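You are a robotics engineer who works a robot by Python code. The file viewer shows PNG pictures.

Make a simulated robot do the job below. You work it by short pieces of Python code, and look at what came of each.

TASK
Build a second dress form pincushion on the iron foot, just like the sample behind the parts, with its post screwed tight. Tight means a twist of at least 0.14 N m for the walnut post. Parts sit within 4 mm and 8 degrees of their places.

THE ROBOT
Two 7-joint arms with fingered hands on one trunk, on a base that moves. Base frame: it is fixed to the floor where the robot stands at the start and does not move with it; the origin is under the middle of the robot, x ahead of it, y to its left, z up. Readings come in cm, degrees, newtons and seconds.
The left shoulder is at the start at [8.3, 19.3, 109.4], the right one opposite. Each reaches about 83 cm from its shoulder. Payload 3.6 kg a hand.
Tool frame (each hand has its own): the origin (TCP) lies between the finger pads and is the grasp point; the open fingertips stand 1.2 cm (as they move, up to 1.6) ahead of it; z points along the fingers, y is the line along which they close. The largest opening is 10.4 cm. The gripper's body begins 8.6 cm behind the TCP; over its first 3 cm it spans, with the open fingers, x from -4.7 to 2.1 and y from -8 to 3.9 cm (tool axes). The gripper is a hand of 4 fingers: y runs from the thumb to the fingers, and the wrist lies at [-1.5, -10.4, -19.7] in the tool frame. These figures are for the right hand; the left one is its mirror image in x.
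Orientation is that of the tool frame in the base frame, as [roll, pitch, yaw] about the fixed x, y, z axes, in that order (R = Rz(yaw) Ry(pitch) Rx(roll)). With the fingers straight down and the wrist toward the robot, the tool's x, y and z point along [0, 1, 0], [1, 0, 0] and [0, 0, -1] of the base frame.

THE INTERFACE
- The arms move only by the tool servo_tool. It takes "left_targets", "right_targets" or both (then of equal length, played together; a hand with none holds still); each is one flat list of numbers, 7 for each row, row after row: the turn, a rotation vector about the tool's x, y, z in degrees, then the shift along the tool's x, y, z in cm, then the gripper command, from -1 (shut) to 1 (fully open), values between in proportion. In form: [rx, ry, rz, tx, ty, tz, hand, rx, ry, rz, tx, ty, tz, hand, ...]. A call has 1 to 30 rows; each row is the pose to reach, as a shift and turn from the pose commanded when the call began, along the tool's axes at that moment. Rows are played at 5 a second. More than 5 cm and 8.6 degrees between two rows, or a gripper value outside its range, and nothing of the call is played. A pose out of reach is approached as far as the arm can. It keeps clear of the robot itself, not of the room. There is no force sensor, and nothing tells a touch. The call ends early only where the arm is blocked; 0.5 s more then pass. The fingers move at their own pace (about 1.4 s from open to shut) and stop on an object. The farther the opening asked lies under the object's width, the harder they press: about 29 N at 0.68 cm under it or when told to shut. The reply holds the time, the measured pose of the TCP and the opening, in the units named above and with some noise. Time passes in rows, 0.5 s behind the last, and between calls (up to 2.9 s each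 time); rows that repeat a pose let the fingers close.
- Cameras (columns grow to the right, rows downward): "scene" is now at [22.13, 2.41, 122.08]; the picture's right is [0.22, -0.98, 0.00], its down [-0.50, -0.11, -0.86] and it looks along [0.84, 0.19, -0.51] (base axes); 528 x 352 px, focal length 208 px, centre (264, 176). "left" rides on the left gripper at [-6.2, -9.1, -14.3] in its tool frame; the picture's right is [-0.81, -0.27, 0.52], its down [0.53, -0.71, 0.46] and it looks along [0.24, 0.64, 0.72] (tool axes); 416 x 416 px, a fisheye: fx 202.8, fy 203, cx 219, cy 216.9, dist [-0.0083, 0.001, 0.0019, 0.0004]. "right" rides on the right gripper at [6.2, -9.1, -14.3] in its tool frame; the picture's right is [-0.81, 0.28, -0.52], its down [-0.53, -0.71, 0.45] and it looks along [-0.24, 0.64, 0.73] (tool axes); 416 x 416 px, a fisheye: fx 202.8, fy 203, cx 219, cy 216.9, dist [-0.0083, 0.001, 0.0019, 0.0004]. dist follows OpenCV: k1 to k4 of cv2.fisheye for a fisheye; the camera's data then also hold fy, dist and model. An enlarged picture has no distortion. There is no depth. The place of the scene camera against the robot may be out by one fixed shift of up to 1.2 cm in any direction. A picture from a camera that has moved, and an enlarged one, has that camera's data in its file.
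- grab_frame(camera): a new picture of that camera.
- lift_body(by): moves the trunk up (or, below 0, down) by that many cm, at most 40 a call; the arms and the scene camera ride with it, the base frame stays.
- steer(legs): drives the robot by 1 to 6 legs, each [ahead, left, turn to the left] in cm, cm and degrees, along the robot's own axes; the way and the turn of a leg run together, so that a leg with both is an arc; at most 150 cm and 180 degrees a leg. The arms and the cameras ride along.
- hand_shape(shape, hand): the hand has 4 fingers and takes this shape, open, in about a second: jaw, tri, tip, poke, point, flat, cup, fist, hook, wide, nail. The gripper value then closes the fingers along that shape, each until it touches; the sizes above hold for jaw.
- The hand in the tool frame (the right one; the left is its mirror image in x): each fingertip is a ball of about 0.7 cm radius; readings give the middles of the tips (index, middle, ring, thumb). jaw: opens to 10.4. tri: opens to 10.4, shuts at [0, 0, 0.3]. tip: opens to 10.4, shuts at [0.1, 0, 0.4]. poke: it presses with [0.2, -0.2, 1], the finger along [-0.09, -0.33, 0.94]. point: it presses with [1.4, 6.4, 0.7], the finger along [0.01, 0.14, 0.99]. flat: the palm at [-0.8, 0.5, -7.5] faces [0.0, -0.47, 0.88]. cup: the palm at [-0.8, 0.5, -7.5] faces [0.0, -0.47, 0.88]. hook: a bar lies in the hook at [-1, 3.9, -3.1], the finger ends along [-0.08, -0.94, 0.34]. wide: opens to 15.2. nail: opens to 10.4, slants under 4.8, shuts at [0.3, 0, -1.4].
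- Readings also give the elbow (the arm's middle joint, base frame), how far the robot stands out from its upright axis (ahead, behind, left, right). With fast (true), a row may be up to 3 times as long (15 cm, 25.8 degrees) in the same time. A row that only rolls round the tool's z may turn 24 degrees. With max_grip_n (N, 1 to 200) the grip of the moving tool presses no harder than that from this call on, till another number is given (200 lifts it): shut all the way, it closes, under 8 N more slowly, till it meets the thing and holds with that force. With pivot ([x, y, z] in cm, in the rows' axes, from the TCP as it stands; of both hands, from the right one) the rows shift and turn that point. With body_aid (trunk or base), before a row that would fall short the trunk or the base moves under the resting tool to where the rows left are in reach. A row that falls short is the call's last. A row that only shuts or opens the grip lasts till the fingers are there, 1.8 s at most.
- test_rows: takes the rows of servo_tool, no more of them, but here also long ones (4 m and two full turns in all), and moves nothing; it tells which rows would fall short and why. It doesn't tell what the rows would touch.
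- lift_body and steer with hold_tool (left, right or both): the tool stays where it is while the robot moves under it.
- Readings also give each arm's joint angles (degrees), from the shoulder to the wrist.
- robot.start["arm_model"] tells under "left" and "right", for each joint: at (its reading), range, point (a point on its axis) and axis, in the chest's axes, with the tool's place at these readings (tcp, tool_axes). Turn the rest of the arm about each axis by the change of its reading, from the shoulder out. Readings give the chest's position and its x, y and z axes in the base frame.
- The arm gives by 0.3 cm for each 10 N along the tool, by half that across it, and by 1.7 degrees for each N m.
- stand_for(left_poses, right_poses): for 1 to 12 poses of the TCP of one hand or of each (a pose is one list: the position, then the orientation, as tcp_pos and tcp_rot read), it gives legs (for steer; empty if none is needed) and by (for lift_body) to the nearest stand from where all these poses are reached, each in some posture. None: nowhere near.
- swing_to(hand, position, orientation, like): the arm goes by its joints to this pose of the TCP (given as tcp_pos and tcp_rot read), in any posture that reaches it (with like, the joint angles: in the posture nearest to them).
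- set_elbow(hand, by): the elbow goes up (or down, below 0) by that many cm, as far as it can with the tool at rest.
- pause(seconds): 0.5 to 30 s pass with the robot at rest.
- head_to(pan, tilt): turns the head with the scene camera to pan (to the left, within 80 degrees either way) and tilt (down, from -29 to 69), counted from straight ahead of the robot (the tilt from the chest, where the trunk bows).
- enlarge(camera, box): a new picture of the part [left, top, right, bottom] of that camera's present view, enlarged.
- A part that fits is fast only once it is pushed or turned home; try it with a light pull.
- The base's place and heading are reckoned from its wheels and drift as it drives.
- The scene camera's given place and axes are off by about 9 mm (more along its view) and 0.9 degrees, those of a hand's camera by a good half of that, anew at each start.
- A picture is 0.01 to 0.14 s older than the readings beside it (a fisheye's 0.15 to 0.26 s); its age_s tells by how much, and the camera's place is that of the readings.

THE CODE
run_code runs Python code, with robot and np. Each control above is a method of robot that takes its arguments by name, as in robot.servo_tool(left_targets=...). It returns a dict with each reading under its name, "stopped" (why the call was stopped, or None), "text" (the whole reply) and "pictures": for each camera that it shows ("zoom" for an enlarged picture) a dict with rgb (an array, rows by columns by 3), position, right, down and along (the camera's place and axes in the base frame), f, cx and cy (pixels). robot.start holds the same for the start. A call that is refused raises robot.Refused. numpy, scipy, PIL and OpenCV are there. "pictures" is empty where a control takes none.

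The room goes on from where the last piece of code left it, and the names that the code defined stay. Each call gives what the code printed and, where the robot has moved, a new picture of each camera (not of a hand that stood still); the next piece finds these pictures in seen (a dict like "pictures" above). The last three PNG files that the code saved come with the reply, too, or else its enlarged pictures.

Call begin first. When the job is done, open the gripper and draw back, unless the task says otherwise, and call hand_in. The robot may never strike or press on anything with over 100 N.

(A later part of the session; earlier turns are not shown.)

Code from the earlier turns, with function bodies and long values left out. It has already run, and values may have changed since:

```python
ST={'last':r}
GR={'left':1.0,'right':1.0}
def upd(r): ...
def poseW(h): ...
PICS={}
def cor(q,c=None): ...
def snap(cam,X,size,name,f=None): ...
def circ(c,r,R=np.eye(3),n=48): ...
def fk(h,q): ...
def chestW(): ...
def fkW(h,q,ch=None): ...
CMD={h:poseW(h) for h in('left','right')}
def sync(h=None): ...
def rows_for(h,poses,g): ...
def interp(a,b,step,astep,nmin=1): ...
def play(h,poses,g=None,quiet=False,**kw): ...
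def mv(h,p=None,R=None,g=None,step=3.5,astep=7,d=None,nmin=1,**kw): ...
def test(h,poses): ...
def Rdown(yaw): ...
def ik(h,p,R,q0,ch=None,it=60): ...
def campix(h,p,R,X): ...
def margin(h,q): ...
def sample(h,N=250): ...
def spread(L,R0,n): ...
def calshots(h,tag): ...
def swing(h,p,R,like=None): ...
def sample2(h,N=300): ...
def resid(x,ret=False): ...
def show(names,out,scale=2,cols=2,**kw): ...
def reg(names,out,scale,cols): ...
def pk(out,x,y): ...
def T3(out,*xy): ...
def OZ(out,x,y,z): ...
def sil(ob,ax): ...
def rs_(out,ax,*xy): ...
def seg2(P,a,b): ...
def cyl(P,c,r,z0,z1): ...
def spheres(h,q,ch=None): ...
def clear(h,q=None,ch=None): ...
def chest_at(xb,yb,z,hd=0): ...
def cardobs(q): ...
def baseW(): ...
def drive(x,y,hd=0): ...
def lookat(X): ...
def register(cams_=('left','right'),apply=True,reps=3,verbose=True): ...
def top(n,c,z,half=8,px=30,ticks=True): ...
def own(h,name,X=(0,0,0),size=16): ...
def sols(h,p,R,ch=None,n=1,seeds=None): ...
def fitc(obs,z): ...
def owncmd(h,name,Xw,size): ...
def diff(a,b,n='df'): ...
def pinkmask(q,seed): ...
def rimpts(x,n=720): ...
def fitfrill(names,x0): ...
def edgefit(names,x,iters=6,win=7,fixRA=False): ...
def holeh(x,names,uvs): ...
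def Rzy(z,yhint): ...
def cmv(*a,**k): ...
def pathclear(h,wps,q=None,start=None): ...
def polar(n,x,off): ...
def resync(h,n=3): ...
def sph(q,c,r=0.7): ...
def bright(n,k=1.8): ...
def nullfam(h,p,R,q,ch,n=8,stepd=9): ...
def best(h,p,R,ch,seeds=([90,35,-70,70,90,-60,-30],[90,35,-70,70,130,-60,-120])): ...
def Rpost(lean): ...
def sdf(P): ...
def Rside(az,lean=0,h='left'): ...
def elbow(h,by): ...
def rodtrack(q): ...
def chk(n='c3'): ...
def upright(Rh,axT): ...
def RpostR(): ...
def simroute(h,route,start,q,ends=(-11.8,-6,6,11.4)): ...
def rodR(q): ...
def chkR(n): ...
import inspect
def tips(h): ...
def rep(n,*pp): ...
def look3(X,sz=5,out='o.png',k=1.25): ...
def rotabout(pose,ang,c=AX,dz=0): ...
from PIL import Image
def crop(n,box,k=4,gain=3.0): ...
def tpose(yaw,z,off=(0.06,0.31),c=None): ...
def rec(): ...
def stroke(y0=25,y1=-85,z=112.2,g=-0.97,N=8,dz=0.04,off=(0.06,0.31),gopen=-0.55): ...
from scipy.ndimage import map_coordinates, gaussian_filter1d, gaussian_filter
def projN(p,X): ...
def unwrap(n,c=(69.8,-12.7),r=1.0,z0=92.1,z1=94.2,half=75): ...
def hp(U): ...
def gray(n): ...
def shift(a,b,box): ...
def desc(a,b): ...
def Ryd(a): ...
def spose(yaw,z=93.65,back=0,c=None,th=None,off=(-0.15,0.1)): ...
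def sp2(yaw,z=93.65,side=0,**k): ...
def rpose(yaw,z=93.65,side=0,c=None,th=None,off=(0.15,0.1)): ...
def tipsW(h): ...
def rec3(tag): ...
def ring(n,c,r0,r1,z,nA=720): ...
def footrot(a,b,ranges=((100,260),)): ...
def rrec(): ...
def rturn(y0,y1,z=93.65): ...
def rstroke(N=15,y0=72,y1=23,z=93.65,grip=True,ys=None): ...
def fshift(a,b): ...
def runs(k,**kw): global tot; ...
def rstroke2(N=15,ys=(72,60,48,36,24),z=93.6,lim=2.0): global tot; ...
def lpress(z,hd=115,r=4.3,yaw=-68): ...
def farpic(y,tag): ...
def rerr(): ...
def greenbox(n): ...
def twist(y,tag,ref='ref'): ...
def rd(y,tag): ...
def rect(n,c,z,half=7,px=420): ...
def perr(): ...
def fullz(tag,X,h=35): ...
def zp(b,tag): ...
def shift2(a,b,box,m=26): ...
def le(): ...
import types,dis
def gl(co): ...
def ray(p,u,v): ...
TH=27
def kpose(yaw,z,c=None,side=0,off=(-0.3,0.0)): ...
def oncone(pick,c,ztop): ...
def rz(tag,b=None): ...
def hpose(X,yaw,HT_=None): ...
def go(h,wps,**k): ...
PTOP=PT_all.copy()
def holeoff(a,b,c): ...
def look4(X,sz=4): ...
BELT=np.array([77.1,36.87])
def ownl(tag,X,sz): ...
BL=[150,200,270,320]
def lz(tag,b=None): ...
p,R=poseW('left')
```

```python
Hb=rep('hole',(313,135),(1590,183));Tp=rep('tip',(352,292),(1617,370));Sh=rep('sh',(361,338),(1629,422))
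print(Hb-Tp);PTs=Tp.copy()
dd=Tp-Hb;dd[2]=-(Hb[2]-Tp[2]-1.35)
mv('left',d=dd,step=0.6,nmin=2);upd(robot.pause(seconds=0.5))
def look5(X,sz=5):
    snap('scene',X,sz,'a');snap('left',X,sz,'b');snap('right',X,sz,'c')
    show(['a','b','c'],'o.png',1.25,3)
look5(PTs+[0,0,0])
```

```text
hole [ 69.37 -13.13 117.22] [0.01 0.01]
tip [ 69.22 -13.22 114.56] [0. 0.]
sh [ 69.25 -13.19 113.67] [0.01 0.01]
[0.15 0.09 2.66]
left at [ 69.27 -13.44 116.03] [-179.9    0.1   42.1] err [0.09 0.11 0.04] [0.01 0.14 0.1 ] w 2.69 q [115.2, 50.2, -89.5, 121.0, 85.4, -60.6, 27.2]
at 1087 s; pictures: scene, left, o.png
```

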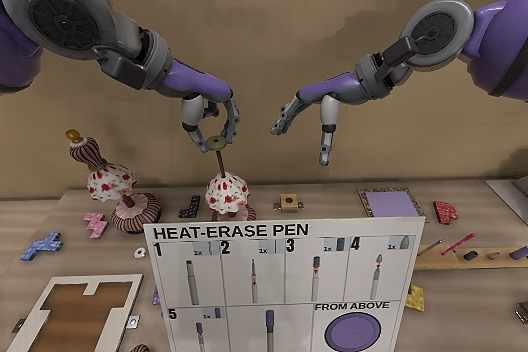

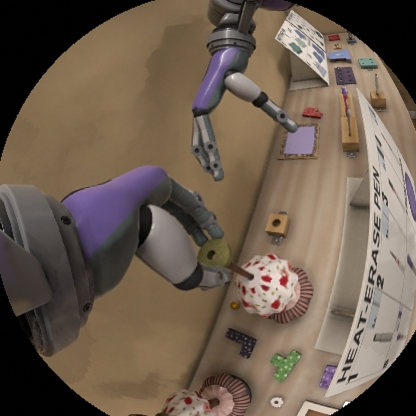

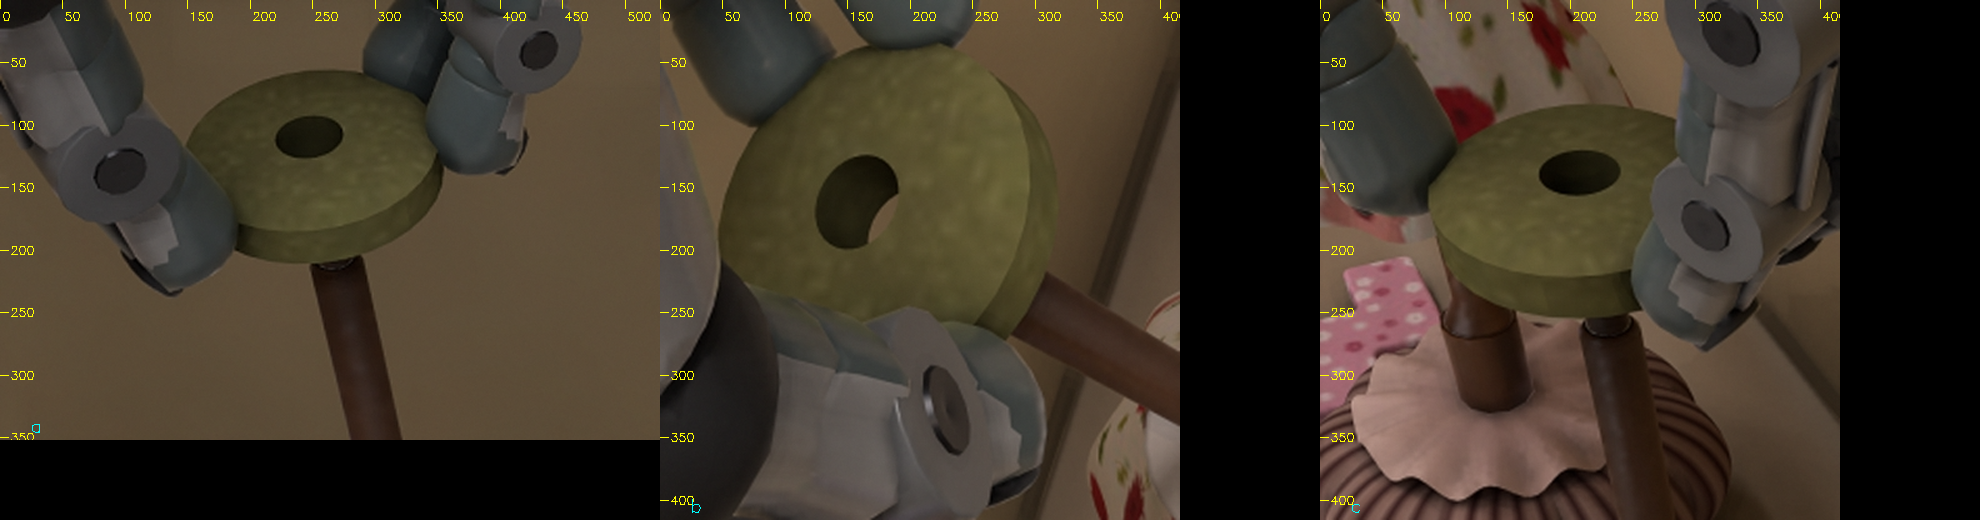

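```python
mv('left',d=[0.0,0,-1.45],step=0.4);upd(robot.pause(seconds=0.5));tips('left')
look5(PTs+[0,0,-0.5])
```

```text
left at [ 69.12 -13.39 114.58] [-179.9    0.    42.1] err [-0.06  0.17  0.04] [0.07 0.07 0.1 ] w 2.68 q [113.5, 50.5, -90.3, 121.8, 82.9, -59.4, 27.8]
left tips [[-0.85, 1.93, 0.47], [0.87, 2.11, 0.34], [-0.07, -2.5, 0.31]] w 2.64 circ [ 0.24 -0.16] 2.36
at 1089 s; pictures: scene, left, o.png
```

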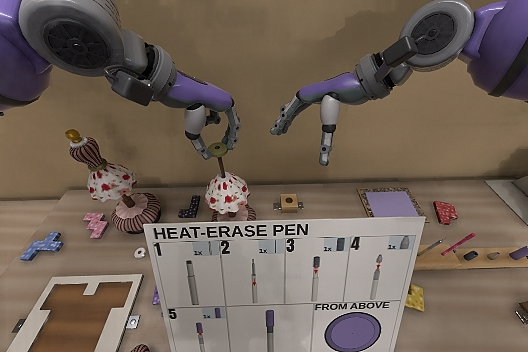

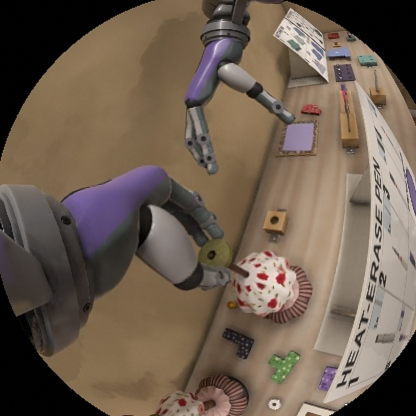

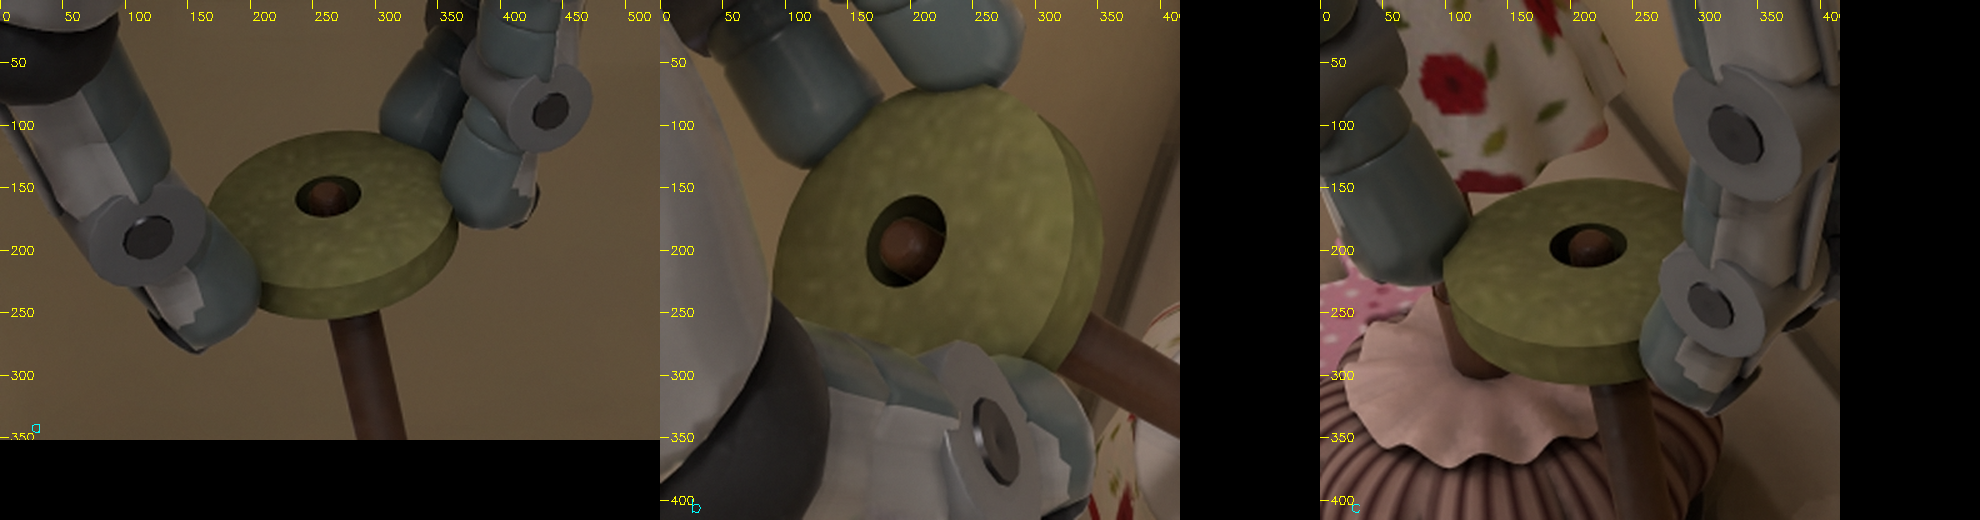

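```python
mv('left',d=[0.03,0,-1.0],step=0.35);tips('left');lz('z1')
mv('left',d=[0,0,-5.4],step=0.9);upd(robot.pause(seconds=0.5));tips('left');lz('z2')
snap('scene',PTs+[0,0,-7],6,'a');snap('right',PTs+[0,0,-7],6,'b');snap('right',PTs+[0,0,-2],12,'c')
Image.fromarray(np.clip(np.hstack([PICS[k_]['rgb'] for k_ in ('z0','z1','z2')])*1.4,0,255).astype(np.uint8)).save('c.png')
show(['a','b','c'],'o.png',1.25,3)
```

```text
left at [ 69.16 -13.41 113.7 ] [-179.9    0.    42. ] err [-0.06  0.14  0.16] [ 0.07  0.07 -0.  ] w 2.64 q [112.3, 50.6, -90.9, 122.1, 81.2, -58.6, 28.3]
left tips [[-0.85, 1.93, 0.47], [0.87, 2.11, 0.34], [-0.07, -2.5, 0.31]] w 2.64 circ [ 0.24 -0.16] 2.36
left at [ 69.14 -13.37 108.25] [-179.9    0.    42. ] err [-0.08  0.18  0.11] [ 0.07  0.07 -0.  ] w 2.64 q [105.8, 50.7, -94.8, 122.5, 72.3, -53.6, 30.2]
left tips [[-0.87, 1.83, 0.53], [0.87, 2.11, 0.34], [0.03, -2.44, 0.22]] w 2.64 circ [ 0.34 -0.14] 2.32
at 1092 s; pictures: scene, left, c.png, o.png
```

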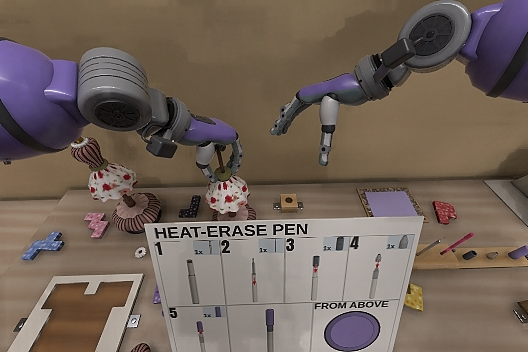

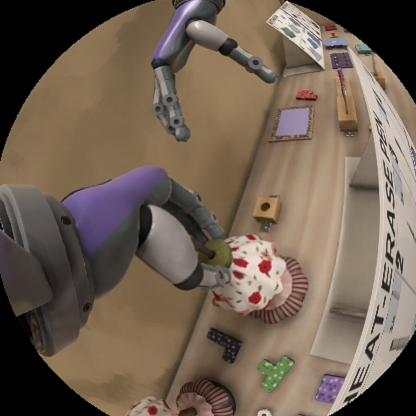

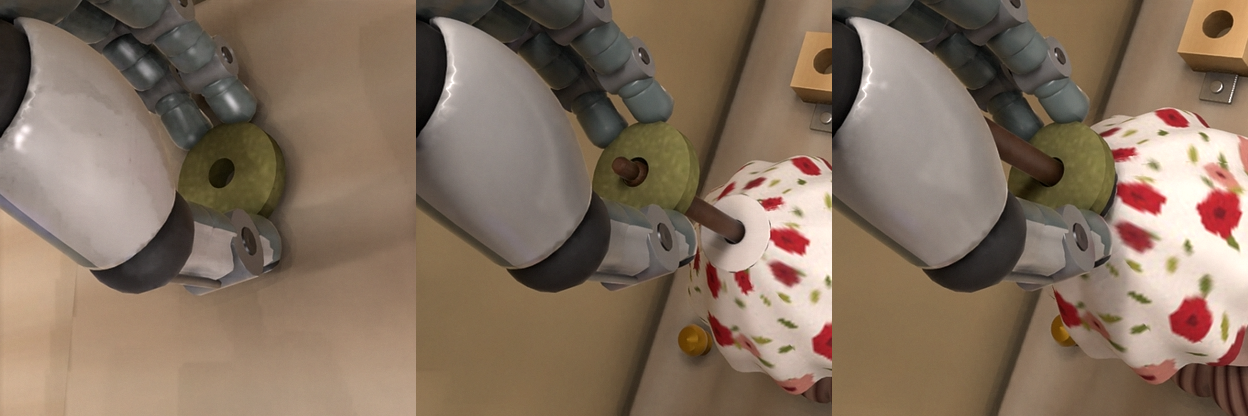

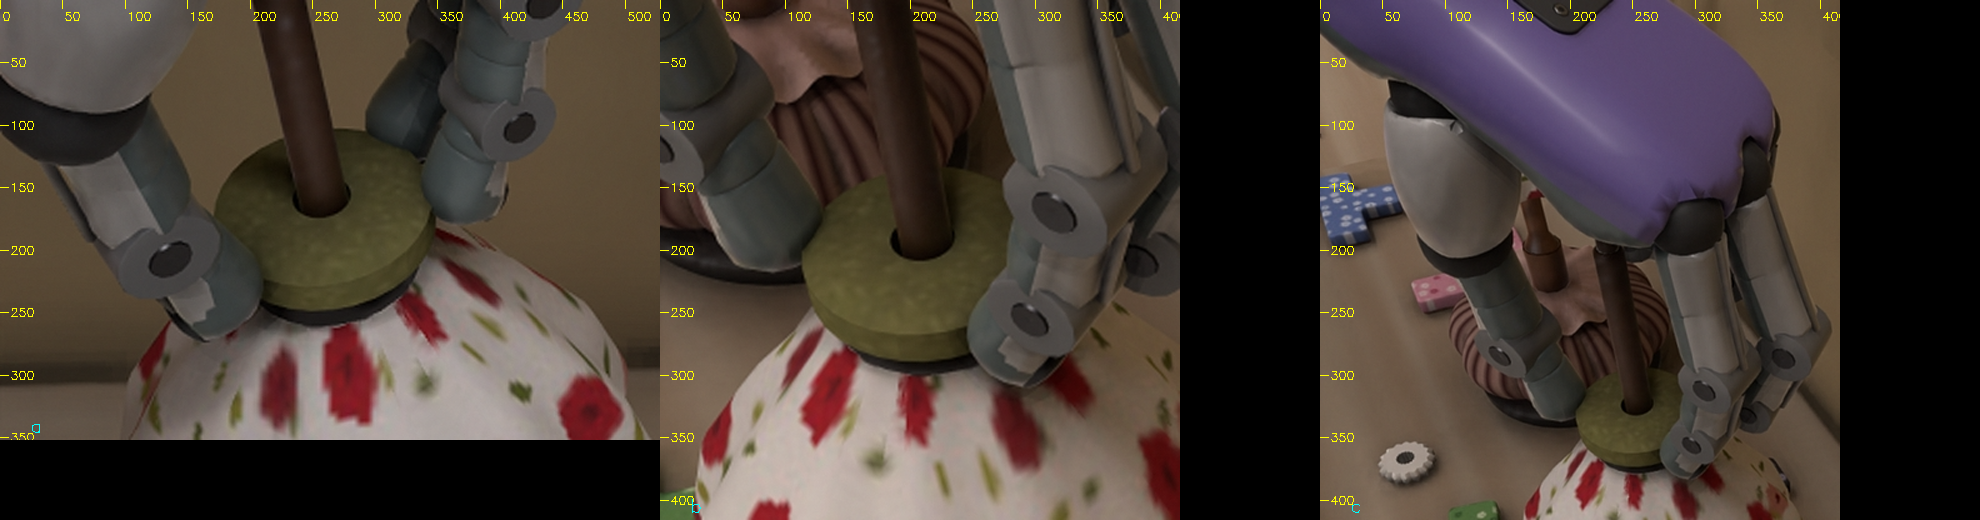

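```python
mv('left',d=[0,0,-0.5],step=0.25)
mv('left',g=-0.05,nmin=3)
mv('left',d=[0,0,11],step=1.8)
go('left',[(np.array([60,0,119.]),Rdown(-50))])
upd(robot.pause(seconds=0.5))
snap('scene',PTs+[0,0,-7],6,'a');snap('right',PTs+[0,0,-7],6,'b');snap('left',PTs+[0,0,-7],6,'c')
snap('scene',[73.4,14.5,110],10,'d');snap('right',[73.4,14.5,110],10,'e');snap('left',[73.4,14.5,110],10,'f')
show(['a','b','c','d','e','f'],'o.png',1.25,3)
```

```text
left at [ 69.17 -13.32 107.71] [-179.9    0.1   42.1] err [-0.05  0.24  0.07] [0.01 0.14 0.1 ] w 2.64 q [105.2, 50.7, -95.1, 122.5, 71.5, -53.2, 30.4]
left at [ 69.16 -13.31 107.7 ] [-179.9    0.    42.1] err [-0.05  0.24  0.06] [0.07 0.07 0.1 ] w 4.91 q [105.2, 50.7, -95.1, 122.5, 71.4, -53.2, 30.4]
left at [ 69.07 -13.39 118.53] [-179.9    0.1   42.1] err [-0.14  0.16 -0.11] [0.01 0.14 0.1 ] w 4.92 q [116.7, 49.5, -87.2, 119.4, 88.8, -63.2, 25.9]
left at [ 59.95   0.31 118.91] [180.   -0.1  40.1] err [-0.05  0.31 -0.09] [ 0.06 -0.08  0.1 ] w 4.92 q [119.5, 83.1, -82.5, 135.3, 104.8, -67.6, 5.1] clear (13.3, 'hand', 'card')
at 1099 s; pictures: scene, left, o.png
```

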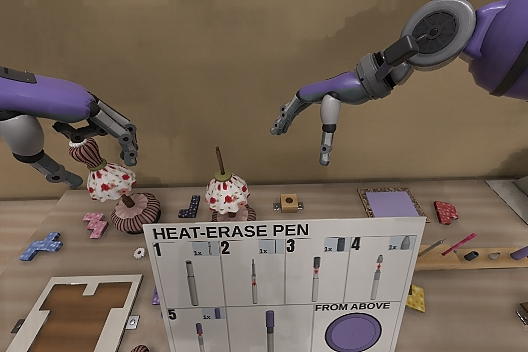

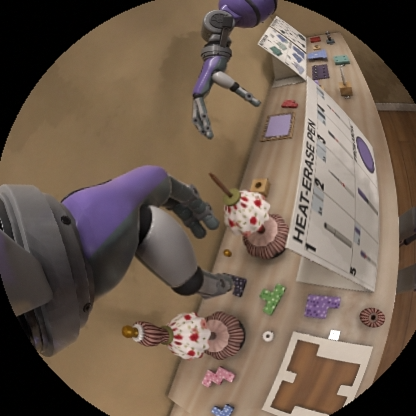

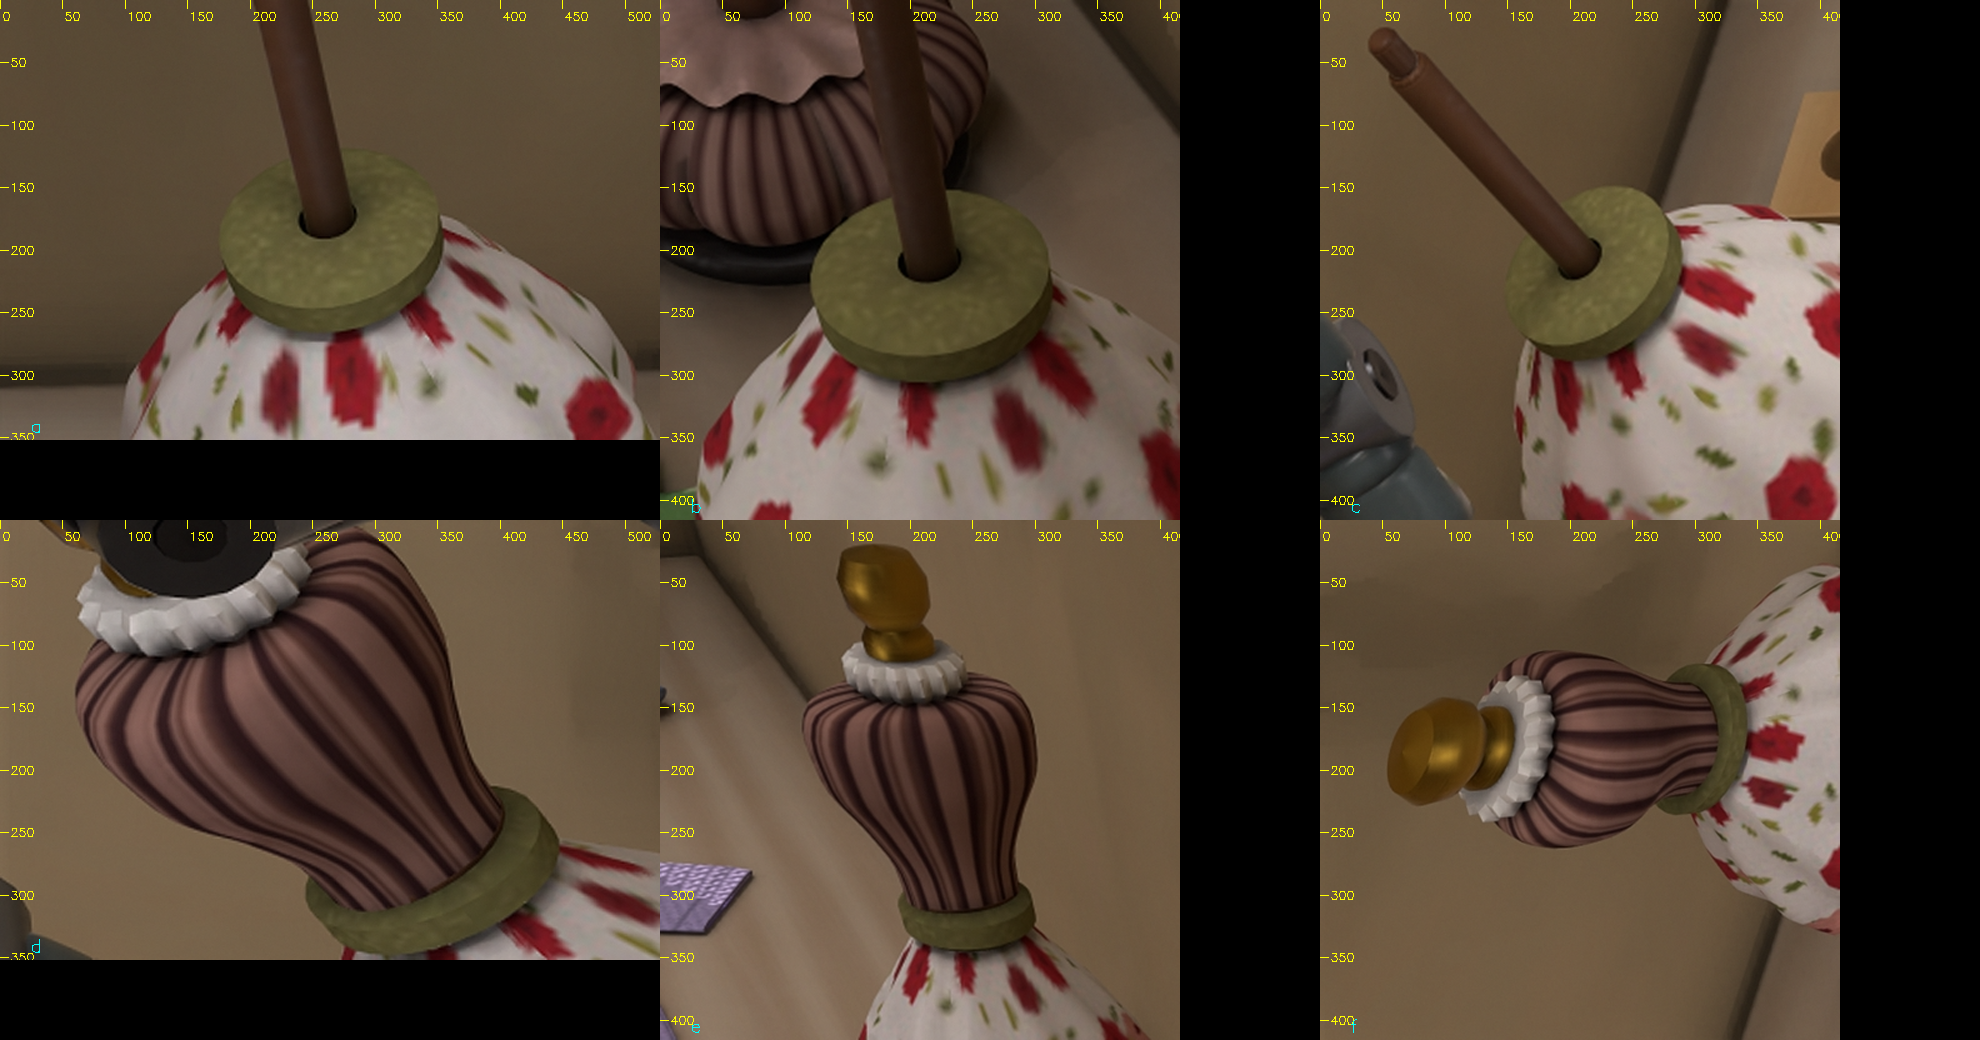

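```python
go('left',[(np.array([72,2,122.]),Rdown(-88))])
upd(robot.pause(seconds=0.5))
snap('left',[73.4,14.5,111],9,'sTop');print(PICS['sTop']['position'])
snap('left',[73.4,14.5,89],16,'sCu')
Image.fromarray(np.clip(np.hstack([rect('sTop',(73.4,14.5),111.3,3.5,700),rect('sCu',(73.4,14.5),89.3,7,700)])*1.6,0,255).astype(np.uint8)).save('c.png')
```

```text
left at [ 72.12   2.1  122.02] [179.8   0.2   1.7] err [0.12 0.1  0.02] [-0.21  0.19 -0.3 ] w 4.92 q [115.7, 57.9, -82.3, 87.6, 126.4, -86.2, -53.1] clear (6.9, 'wrist', 'wall')
[ 64.84  11.8  136.88]
at 1102 s; pictures: scene, left, c.png
```

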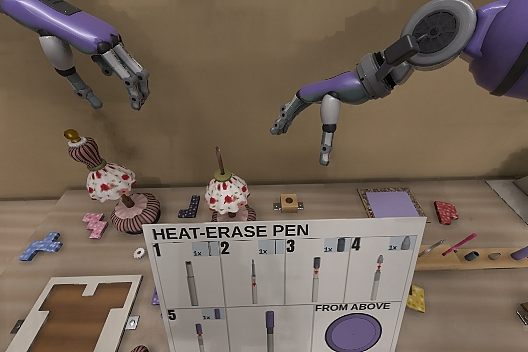

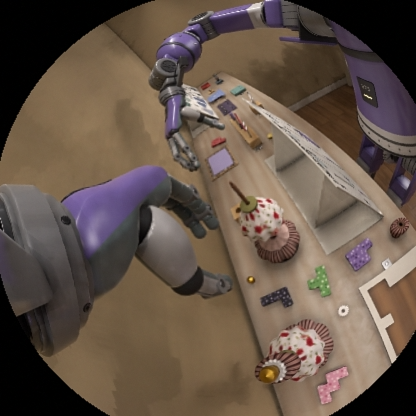

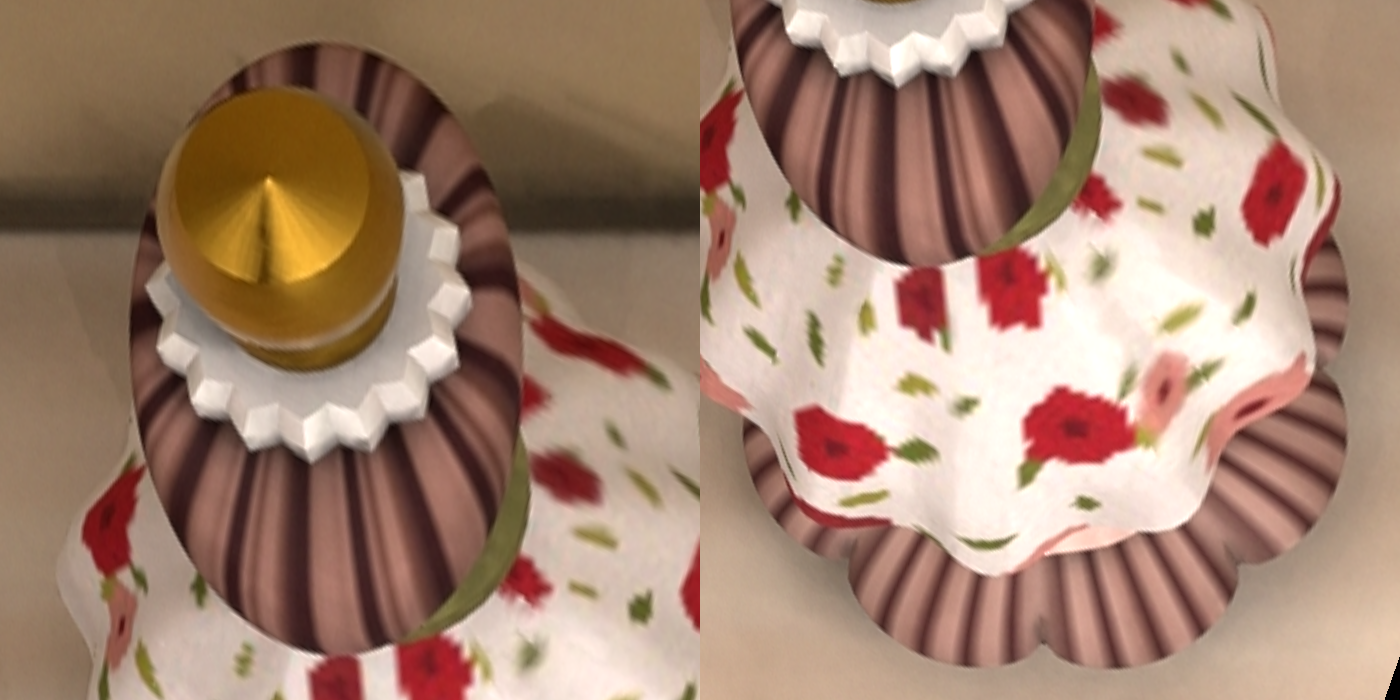

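```python
BOD=np.array([40.6,2.19])
print(ST['last']['stands out'],baseW())
for yw in (-60,-90,-120):
    w=[(np.array([60,4,120.]),Rdown(-88)),(np.array([50,8,106.]),Rdown(yw)),(np.array([40.6,2.19,97.]),Rdown(yw)),(np.array([40.6,2.19,89.]),Rdown(yw))]
    pl=[];a=CMD['left']
    for b in w: pl+=interp(a,b,6,15);a=b
    print(yw,len(pl),[pathclear('left',w[:i])[0][:3] for i in range(1,5)],test('left',pl)[:400].split('\n')[0])
```

```text
[51.6, 26.0, 50.8, 50.7] [ 26.93 -19.92  -0.1 ]
-60 11 [(9.5, 'wrist', 'wall'), (7.6, 'hand', 'card'), (6.4, 'hand', 'card'), (2.9, 'hand', 'card')] left hand would fall short: row 7, 8, 9, 10, 11 (row 7: joint 4 at its end (1 is at the shoulder); short by 3.6 cm and 0.0 degrees; another posture of the arm reaches the last pose; with body_aid the robot looks for a place from which the rows are in reach)
-90 11 [(9.5, 'wrist', 'wall'), (7.1, 'hand', 'card'), (5.6, 'hand', 'card'), (2.7, 'hand', 'card')] left hand would fall short: row 8, 9, 10 (row 8: joint 4 at its end (1 is at the shoulder); short by 1.3 cm and 0.0 degrees; another posture of the arm reaches the last pose; with body_aid the robot looks for a place from which the rows are in reach)
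-120 11 [(9.5, 'wrist', 'wall'), (7.1, 'hand', 'card'), (6.5, 'hand', 'card'), (3.3, 'hand', 'card')] left hand would fall short: row 9 (row 9: joint 4 at its end (1 is at the shoulder); short by 0.7 cm and 0.0 degrees; another posture of the arm reaches the last pose; with body_aid the robot looks for a place from which the rows are in reach)
at 1102 s; pictures: scene
```

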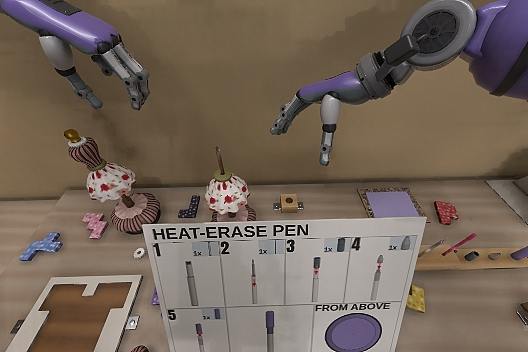

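```python
go('right',[(np.array([72,-30,121.]),Rdown(40)@Ryd(TH))])
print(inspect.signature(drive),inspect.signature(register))
drive(17,-20)
lookat([55,-24,105])
register(('left','right','scene'),True,reps=1)
print(baseW(),poseW('left')[0],CMD['left'][0],poseW('right')[0],CMD['right'][0])
```

```text
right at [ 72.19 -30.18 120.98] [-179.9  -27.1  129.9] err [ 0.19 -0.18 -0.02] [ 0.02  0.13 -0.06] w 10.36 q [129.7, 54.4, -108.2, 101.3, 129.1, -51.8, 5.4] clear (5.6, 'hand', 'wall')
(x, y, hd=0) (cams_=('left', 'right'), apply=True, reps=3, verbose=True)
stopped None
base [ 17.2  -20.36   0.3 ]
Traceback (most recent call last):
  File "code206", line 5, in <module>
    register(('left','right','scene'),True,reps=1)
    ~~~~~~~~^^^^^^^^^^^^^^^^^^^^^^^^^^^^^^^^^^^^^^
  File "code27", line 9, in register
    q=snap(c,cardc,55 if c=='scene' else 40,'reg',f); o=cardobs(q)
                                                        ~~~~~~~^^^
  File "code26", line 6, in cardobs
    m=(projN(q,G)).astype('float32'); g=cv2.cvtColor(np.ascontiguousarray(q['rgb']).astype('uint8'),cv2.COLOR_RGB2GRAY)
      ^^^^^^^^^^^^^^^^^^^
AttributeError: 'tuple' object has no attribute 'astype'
at 1108 s; pictures: scene, right, left, 2638_zoom.png
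```

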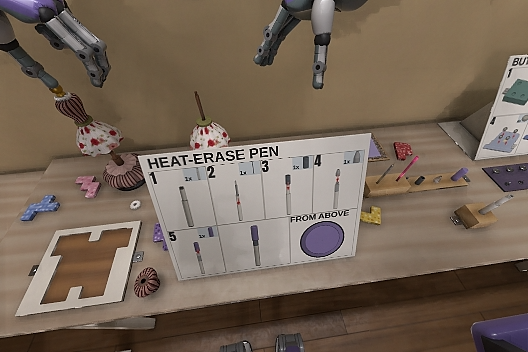

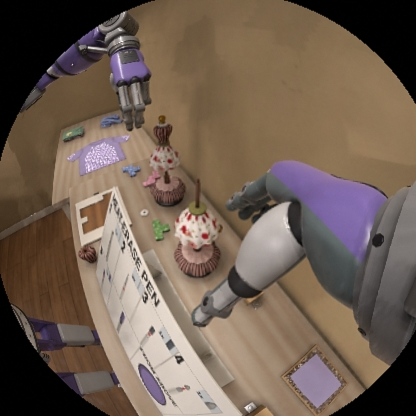

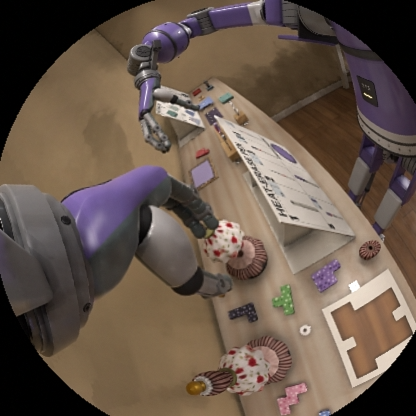

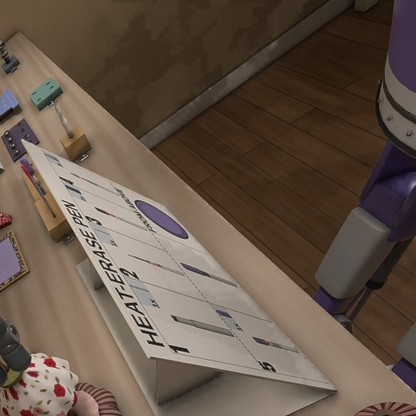

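```python
def projUV(p,X):
    d=X-np.array(p['position']);z=d@np.array(p['along'])
    return p['cx']+p['f']*(d@np.array(p['right']))/z, p['cy']+p['f']*(d@np.array(p['down']))/z
def projN(p,X): return np.stack(projUV(p,X),-1)
def rect(n,c,z,half=7,px=420):
    g=np.linspace(half,-half,px);X=np.stack(np.broadcast_arrays(c[0]+g[:,None],c[1]+g[None,:],z+0*g[:,None]),-1)
    u,v=projUV(PICS[n],X);return np.stack([map_coordinates(PICS[n]['rgb'][...,k].astype(float),[v,u],order=1) for k in range(3)],-1)
newf={nm for nm,fn in globals().items() if isinstance(fn,types.FunctionType) and fn.__code__.co_filename.startswith('code') and int(fn.__code__.co_filename[4:])>=108}
mine2=newf|{'HT','KO','BX','BL','BELT','BOD','SKT','PZ','PR','cv','o','dd','xp','an','Hs','Hb','PTs','A_','Rs','mine','hit','fn','nm','o_','d_'}
for nm,fn in list(globals().items()):
    if isinstance(fn,types.FunctionType) and fn.__code__.co_filename.startswith('code') and int(fn.__code__.co_filename[4:])<108:
        hit=gl(fn.__code__)&mine2
        if hit: print(nm,fn.__code__.co_filename,hit)
register(('left','right','scene'),True,reps=1)
print(baseW(),poseW('left')[0],CMD['left'][0],poseW('right')[0],CMD['right'][0])
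```

```text
onz code3 {'ray'}
tri code3 {'ray'}
resid code17 {'projN'}
sil code20 {'ray'}
cardobs code26 {'projN'}
register code27 {'projN'}
top code33 {'projN'}
fitfrill code55 {'projN'}
edgefit code56 {'projN'}
polar code71 {'projN'}
left 36 [-0.03  0.19 -0.11  0.1   0.01  0.07] 0.12
right 32 [ 0.06  0.21 -0.05  0.11 -0.11  0.05] 0.07
scene 45 [ 0.16  0.12 -0.05 -0.03  0.05 -0.01] 0.06
registered 3 [ 0.06  0.17 -0.07  0.06 -0.02  0.04]
[ 17.14 -20.51   0.26] [ 62.11   1.84 122.  ] [ 62.11   1.84 122.  ] [ 62.17 -30.26 120.92] [ 62.17 -30.26 120.92]
at 1108 s; pictures: scene, 2642_zoom.png, 2644_zoom.png, 2646_zoom.png
```

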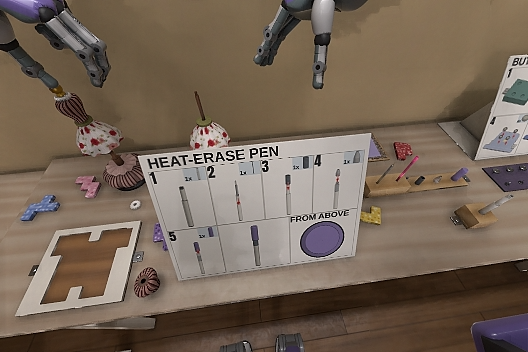

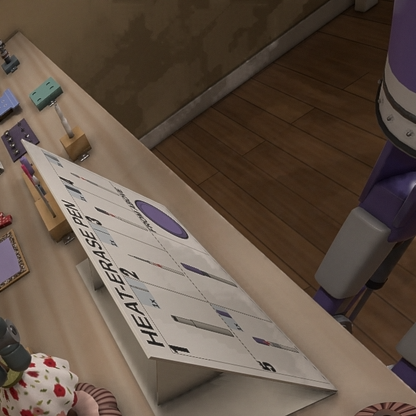

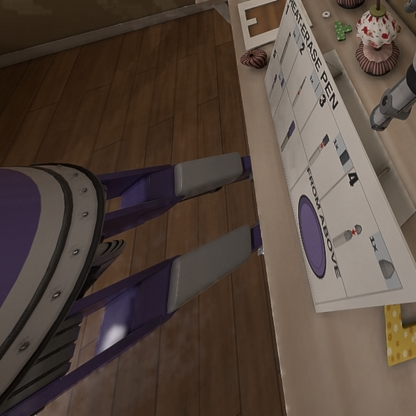

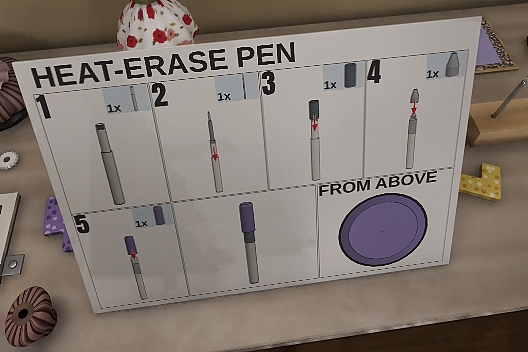

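```python
go('left',[(np.array([54,7,116.]),Rdown(-88)),(np.array([47,5,100.]),Rdown(-90))])
lookat([45,-2,95]);upd(robot.pause(seconds=0.5))
snap('left',[40.6,2.19,89],9,'bTop');snap('scene',[40.6,2.19,88.5],9,'bS');snap('right',[40.6,2.19,88.5],9,'bR');print(PICS['bTop']['position'])
Image.fromarray(np.clip(np.hstack([rect('bTop',(40.6,2.19),89.1,3.5,700),rect('sTop',(73.4,14.5),111.3,3.5,700)])*1.6,0,255).astype(np.uint8)).save('c.png')
show(['bTop','bS','bR'],'o.png',1.25,3)
```

```text
left at [ 54.07   6.97 116.21] [179.9    0.1    2.06] err [ 0.07 -0.03  0.21] [-0.1   0.1   0.06] w 4.92 q [107.8, 77.4, -81.9, 106.7, 125.8, -81.2, -57.2] clear (11.7, 'hand', 'card')
left at [ 47.05   4.95 100.08] [179.9    0.     0.16] err [ 0.05 -0.05  0.08] [-0.1  -0.    0.16] w 4.92 q [87.6, 85.9, -91.2, 122.1, 114.6, -56.8, -66.8] clear (4.8, 'hand', 'card')
[ 40.03  14.87 114.94]
at 1115 s; pictures: scene, left, c.png, o.png
```

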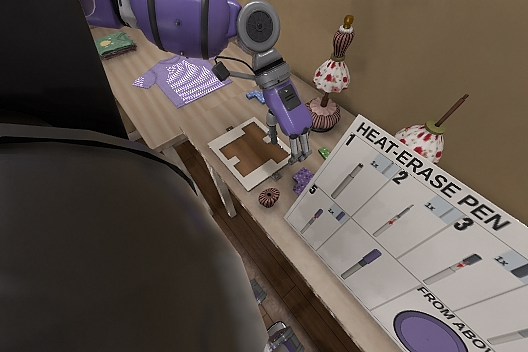

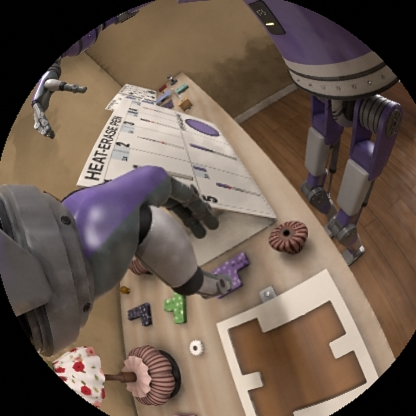

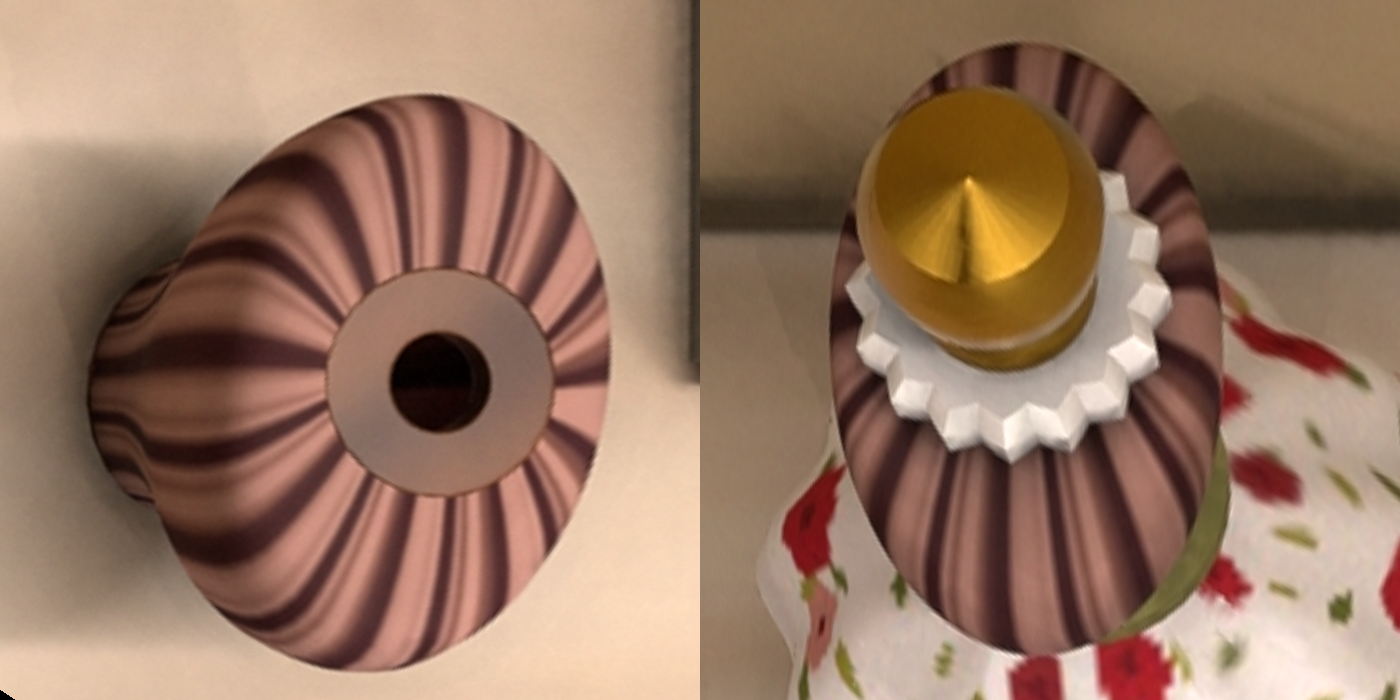

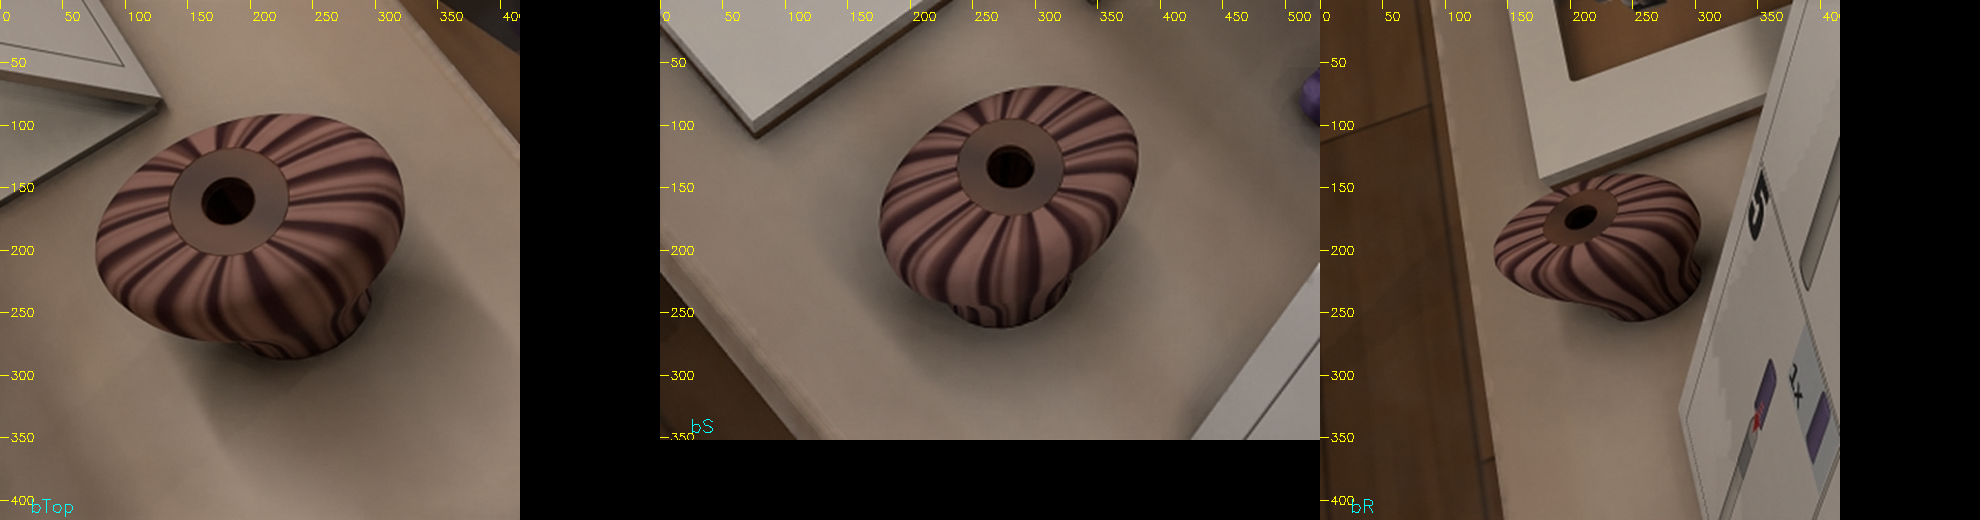

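```python
Hb=rep('hole',(228,201),(1010,166),(1580,216));print(OZ('o.png',228,201,Hb[2]))
BOD=(Hb[:2]+OZ('o.png',228,201,Hb[2])[:2])/2
go('left',[(np.array([BOD[0],BOD[1],96.]),Rdown(-102))],g=0.1)
go('left',[(np.array([BOD[0],BOD[1],89.2]),Rdown(-102))],step=1.5)
upd(robot.pause(seconds=0.5))
X=[BOD[0],BOD[1],89]
snap('left',X,10,'a');snap('scene',X,10,'b');snap('right',X,12,'c')
show(['a','b','c'],'o.png',1.25,3,marks=tipsW('left')+[[*poseW('left')[0][:2],Hb[2]]])
```

```text
hole [40.59  2.09 90.74] [0.35 0.34 0.09]
[40.25  2.18 90.74]
left at [40.4   2.26 96.1 ] [-179.9    -0.1   -12.24] err [-0.02  0.12  0.1 ] [ 0.08 -0.12 -0.24] w 5.62 q [80.6, 86.3, -95.1, 130.8, 107.3, -52.7, -72.5] clear (6.1, 'hand', 'card')
left at [40.35  2.27 89.28] [180.    -0.3  -11.94] err [-0.07  0.13  0.08] [-0.06 -0.29  0.06] w 5.62 q [72.7, 80.2, -98.9, 123.1, 103.7, -44.3, -77.7] clear (3.2, 'hand', 'card')
at 1119 s; pictures: scene, left, o.png
```

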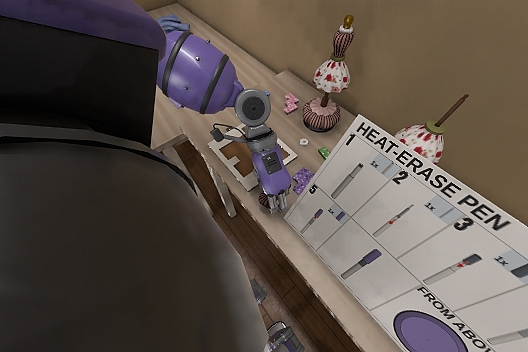

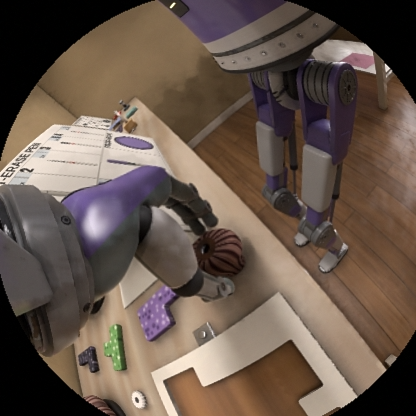

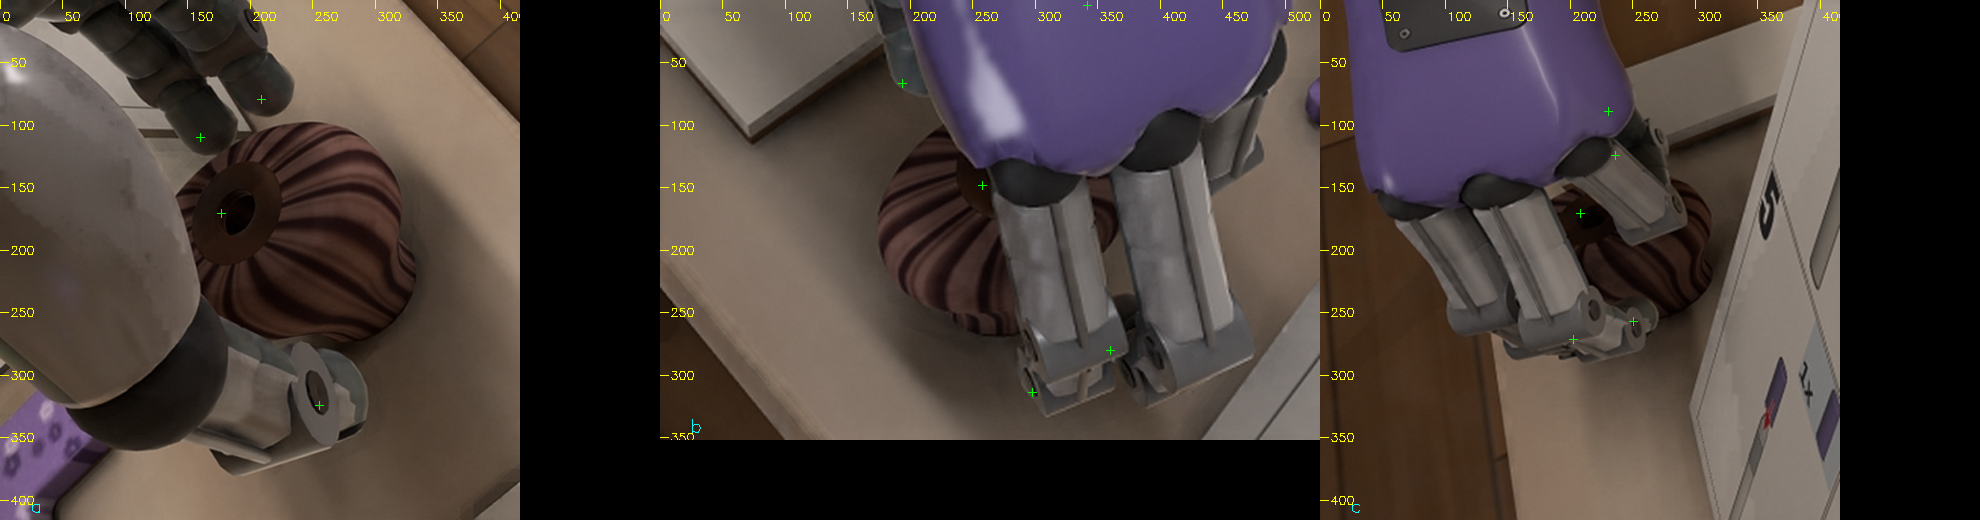

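```python
import inspect
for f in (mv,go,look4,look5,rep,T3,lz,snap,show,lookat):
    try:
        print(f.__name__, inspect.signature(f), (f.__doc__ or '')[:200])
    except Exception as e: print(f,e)
print(poseW('left')); print(poseW('right')); print(CMD); print(GR)
```

```text
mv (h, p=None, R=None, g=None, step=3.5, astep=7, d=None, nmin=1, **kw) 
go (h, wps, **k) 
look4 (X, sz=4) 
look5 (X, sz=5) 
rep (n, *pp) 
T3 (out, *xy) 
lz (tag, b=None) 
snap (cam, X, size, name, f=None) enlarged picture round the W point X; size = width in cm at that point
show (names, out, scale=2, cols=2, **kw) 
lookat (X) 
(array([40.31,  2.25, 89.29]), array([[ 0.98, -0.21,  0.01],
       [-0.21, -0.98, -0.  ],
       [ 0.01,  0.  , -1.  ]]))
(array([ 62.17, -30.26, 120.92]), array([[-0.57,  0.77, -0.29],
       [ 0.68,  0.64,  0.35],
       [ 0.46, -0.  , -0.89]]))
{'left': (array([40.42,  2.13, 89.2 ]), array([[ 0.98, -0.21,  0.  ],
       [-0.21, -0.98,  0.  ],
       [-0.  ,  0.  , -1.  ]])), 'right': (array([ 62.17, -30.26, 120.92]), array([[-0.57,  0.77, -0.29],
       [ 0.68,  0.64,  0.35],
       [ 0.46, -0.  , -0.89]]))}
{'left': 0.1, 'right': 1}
at 1119 s; pictures: none, as the robot has not moved
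```

```python
import traceback
look4(np.array([40.4,2.15,89.0]),9)
```

```text
at 1119 s; pictures: o.png
```

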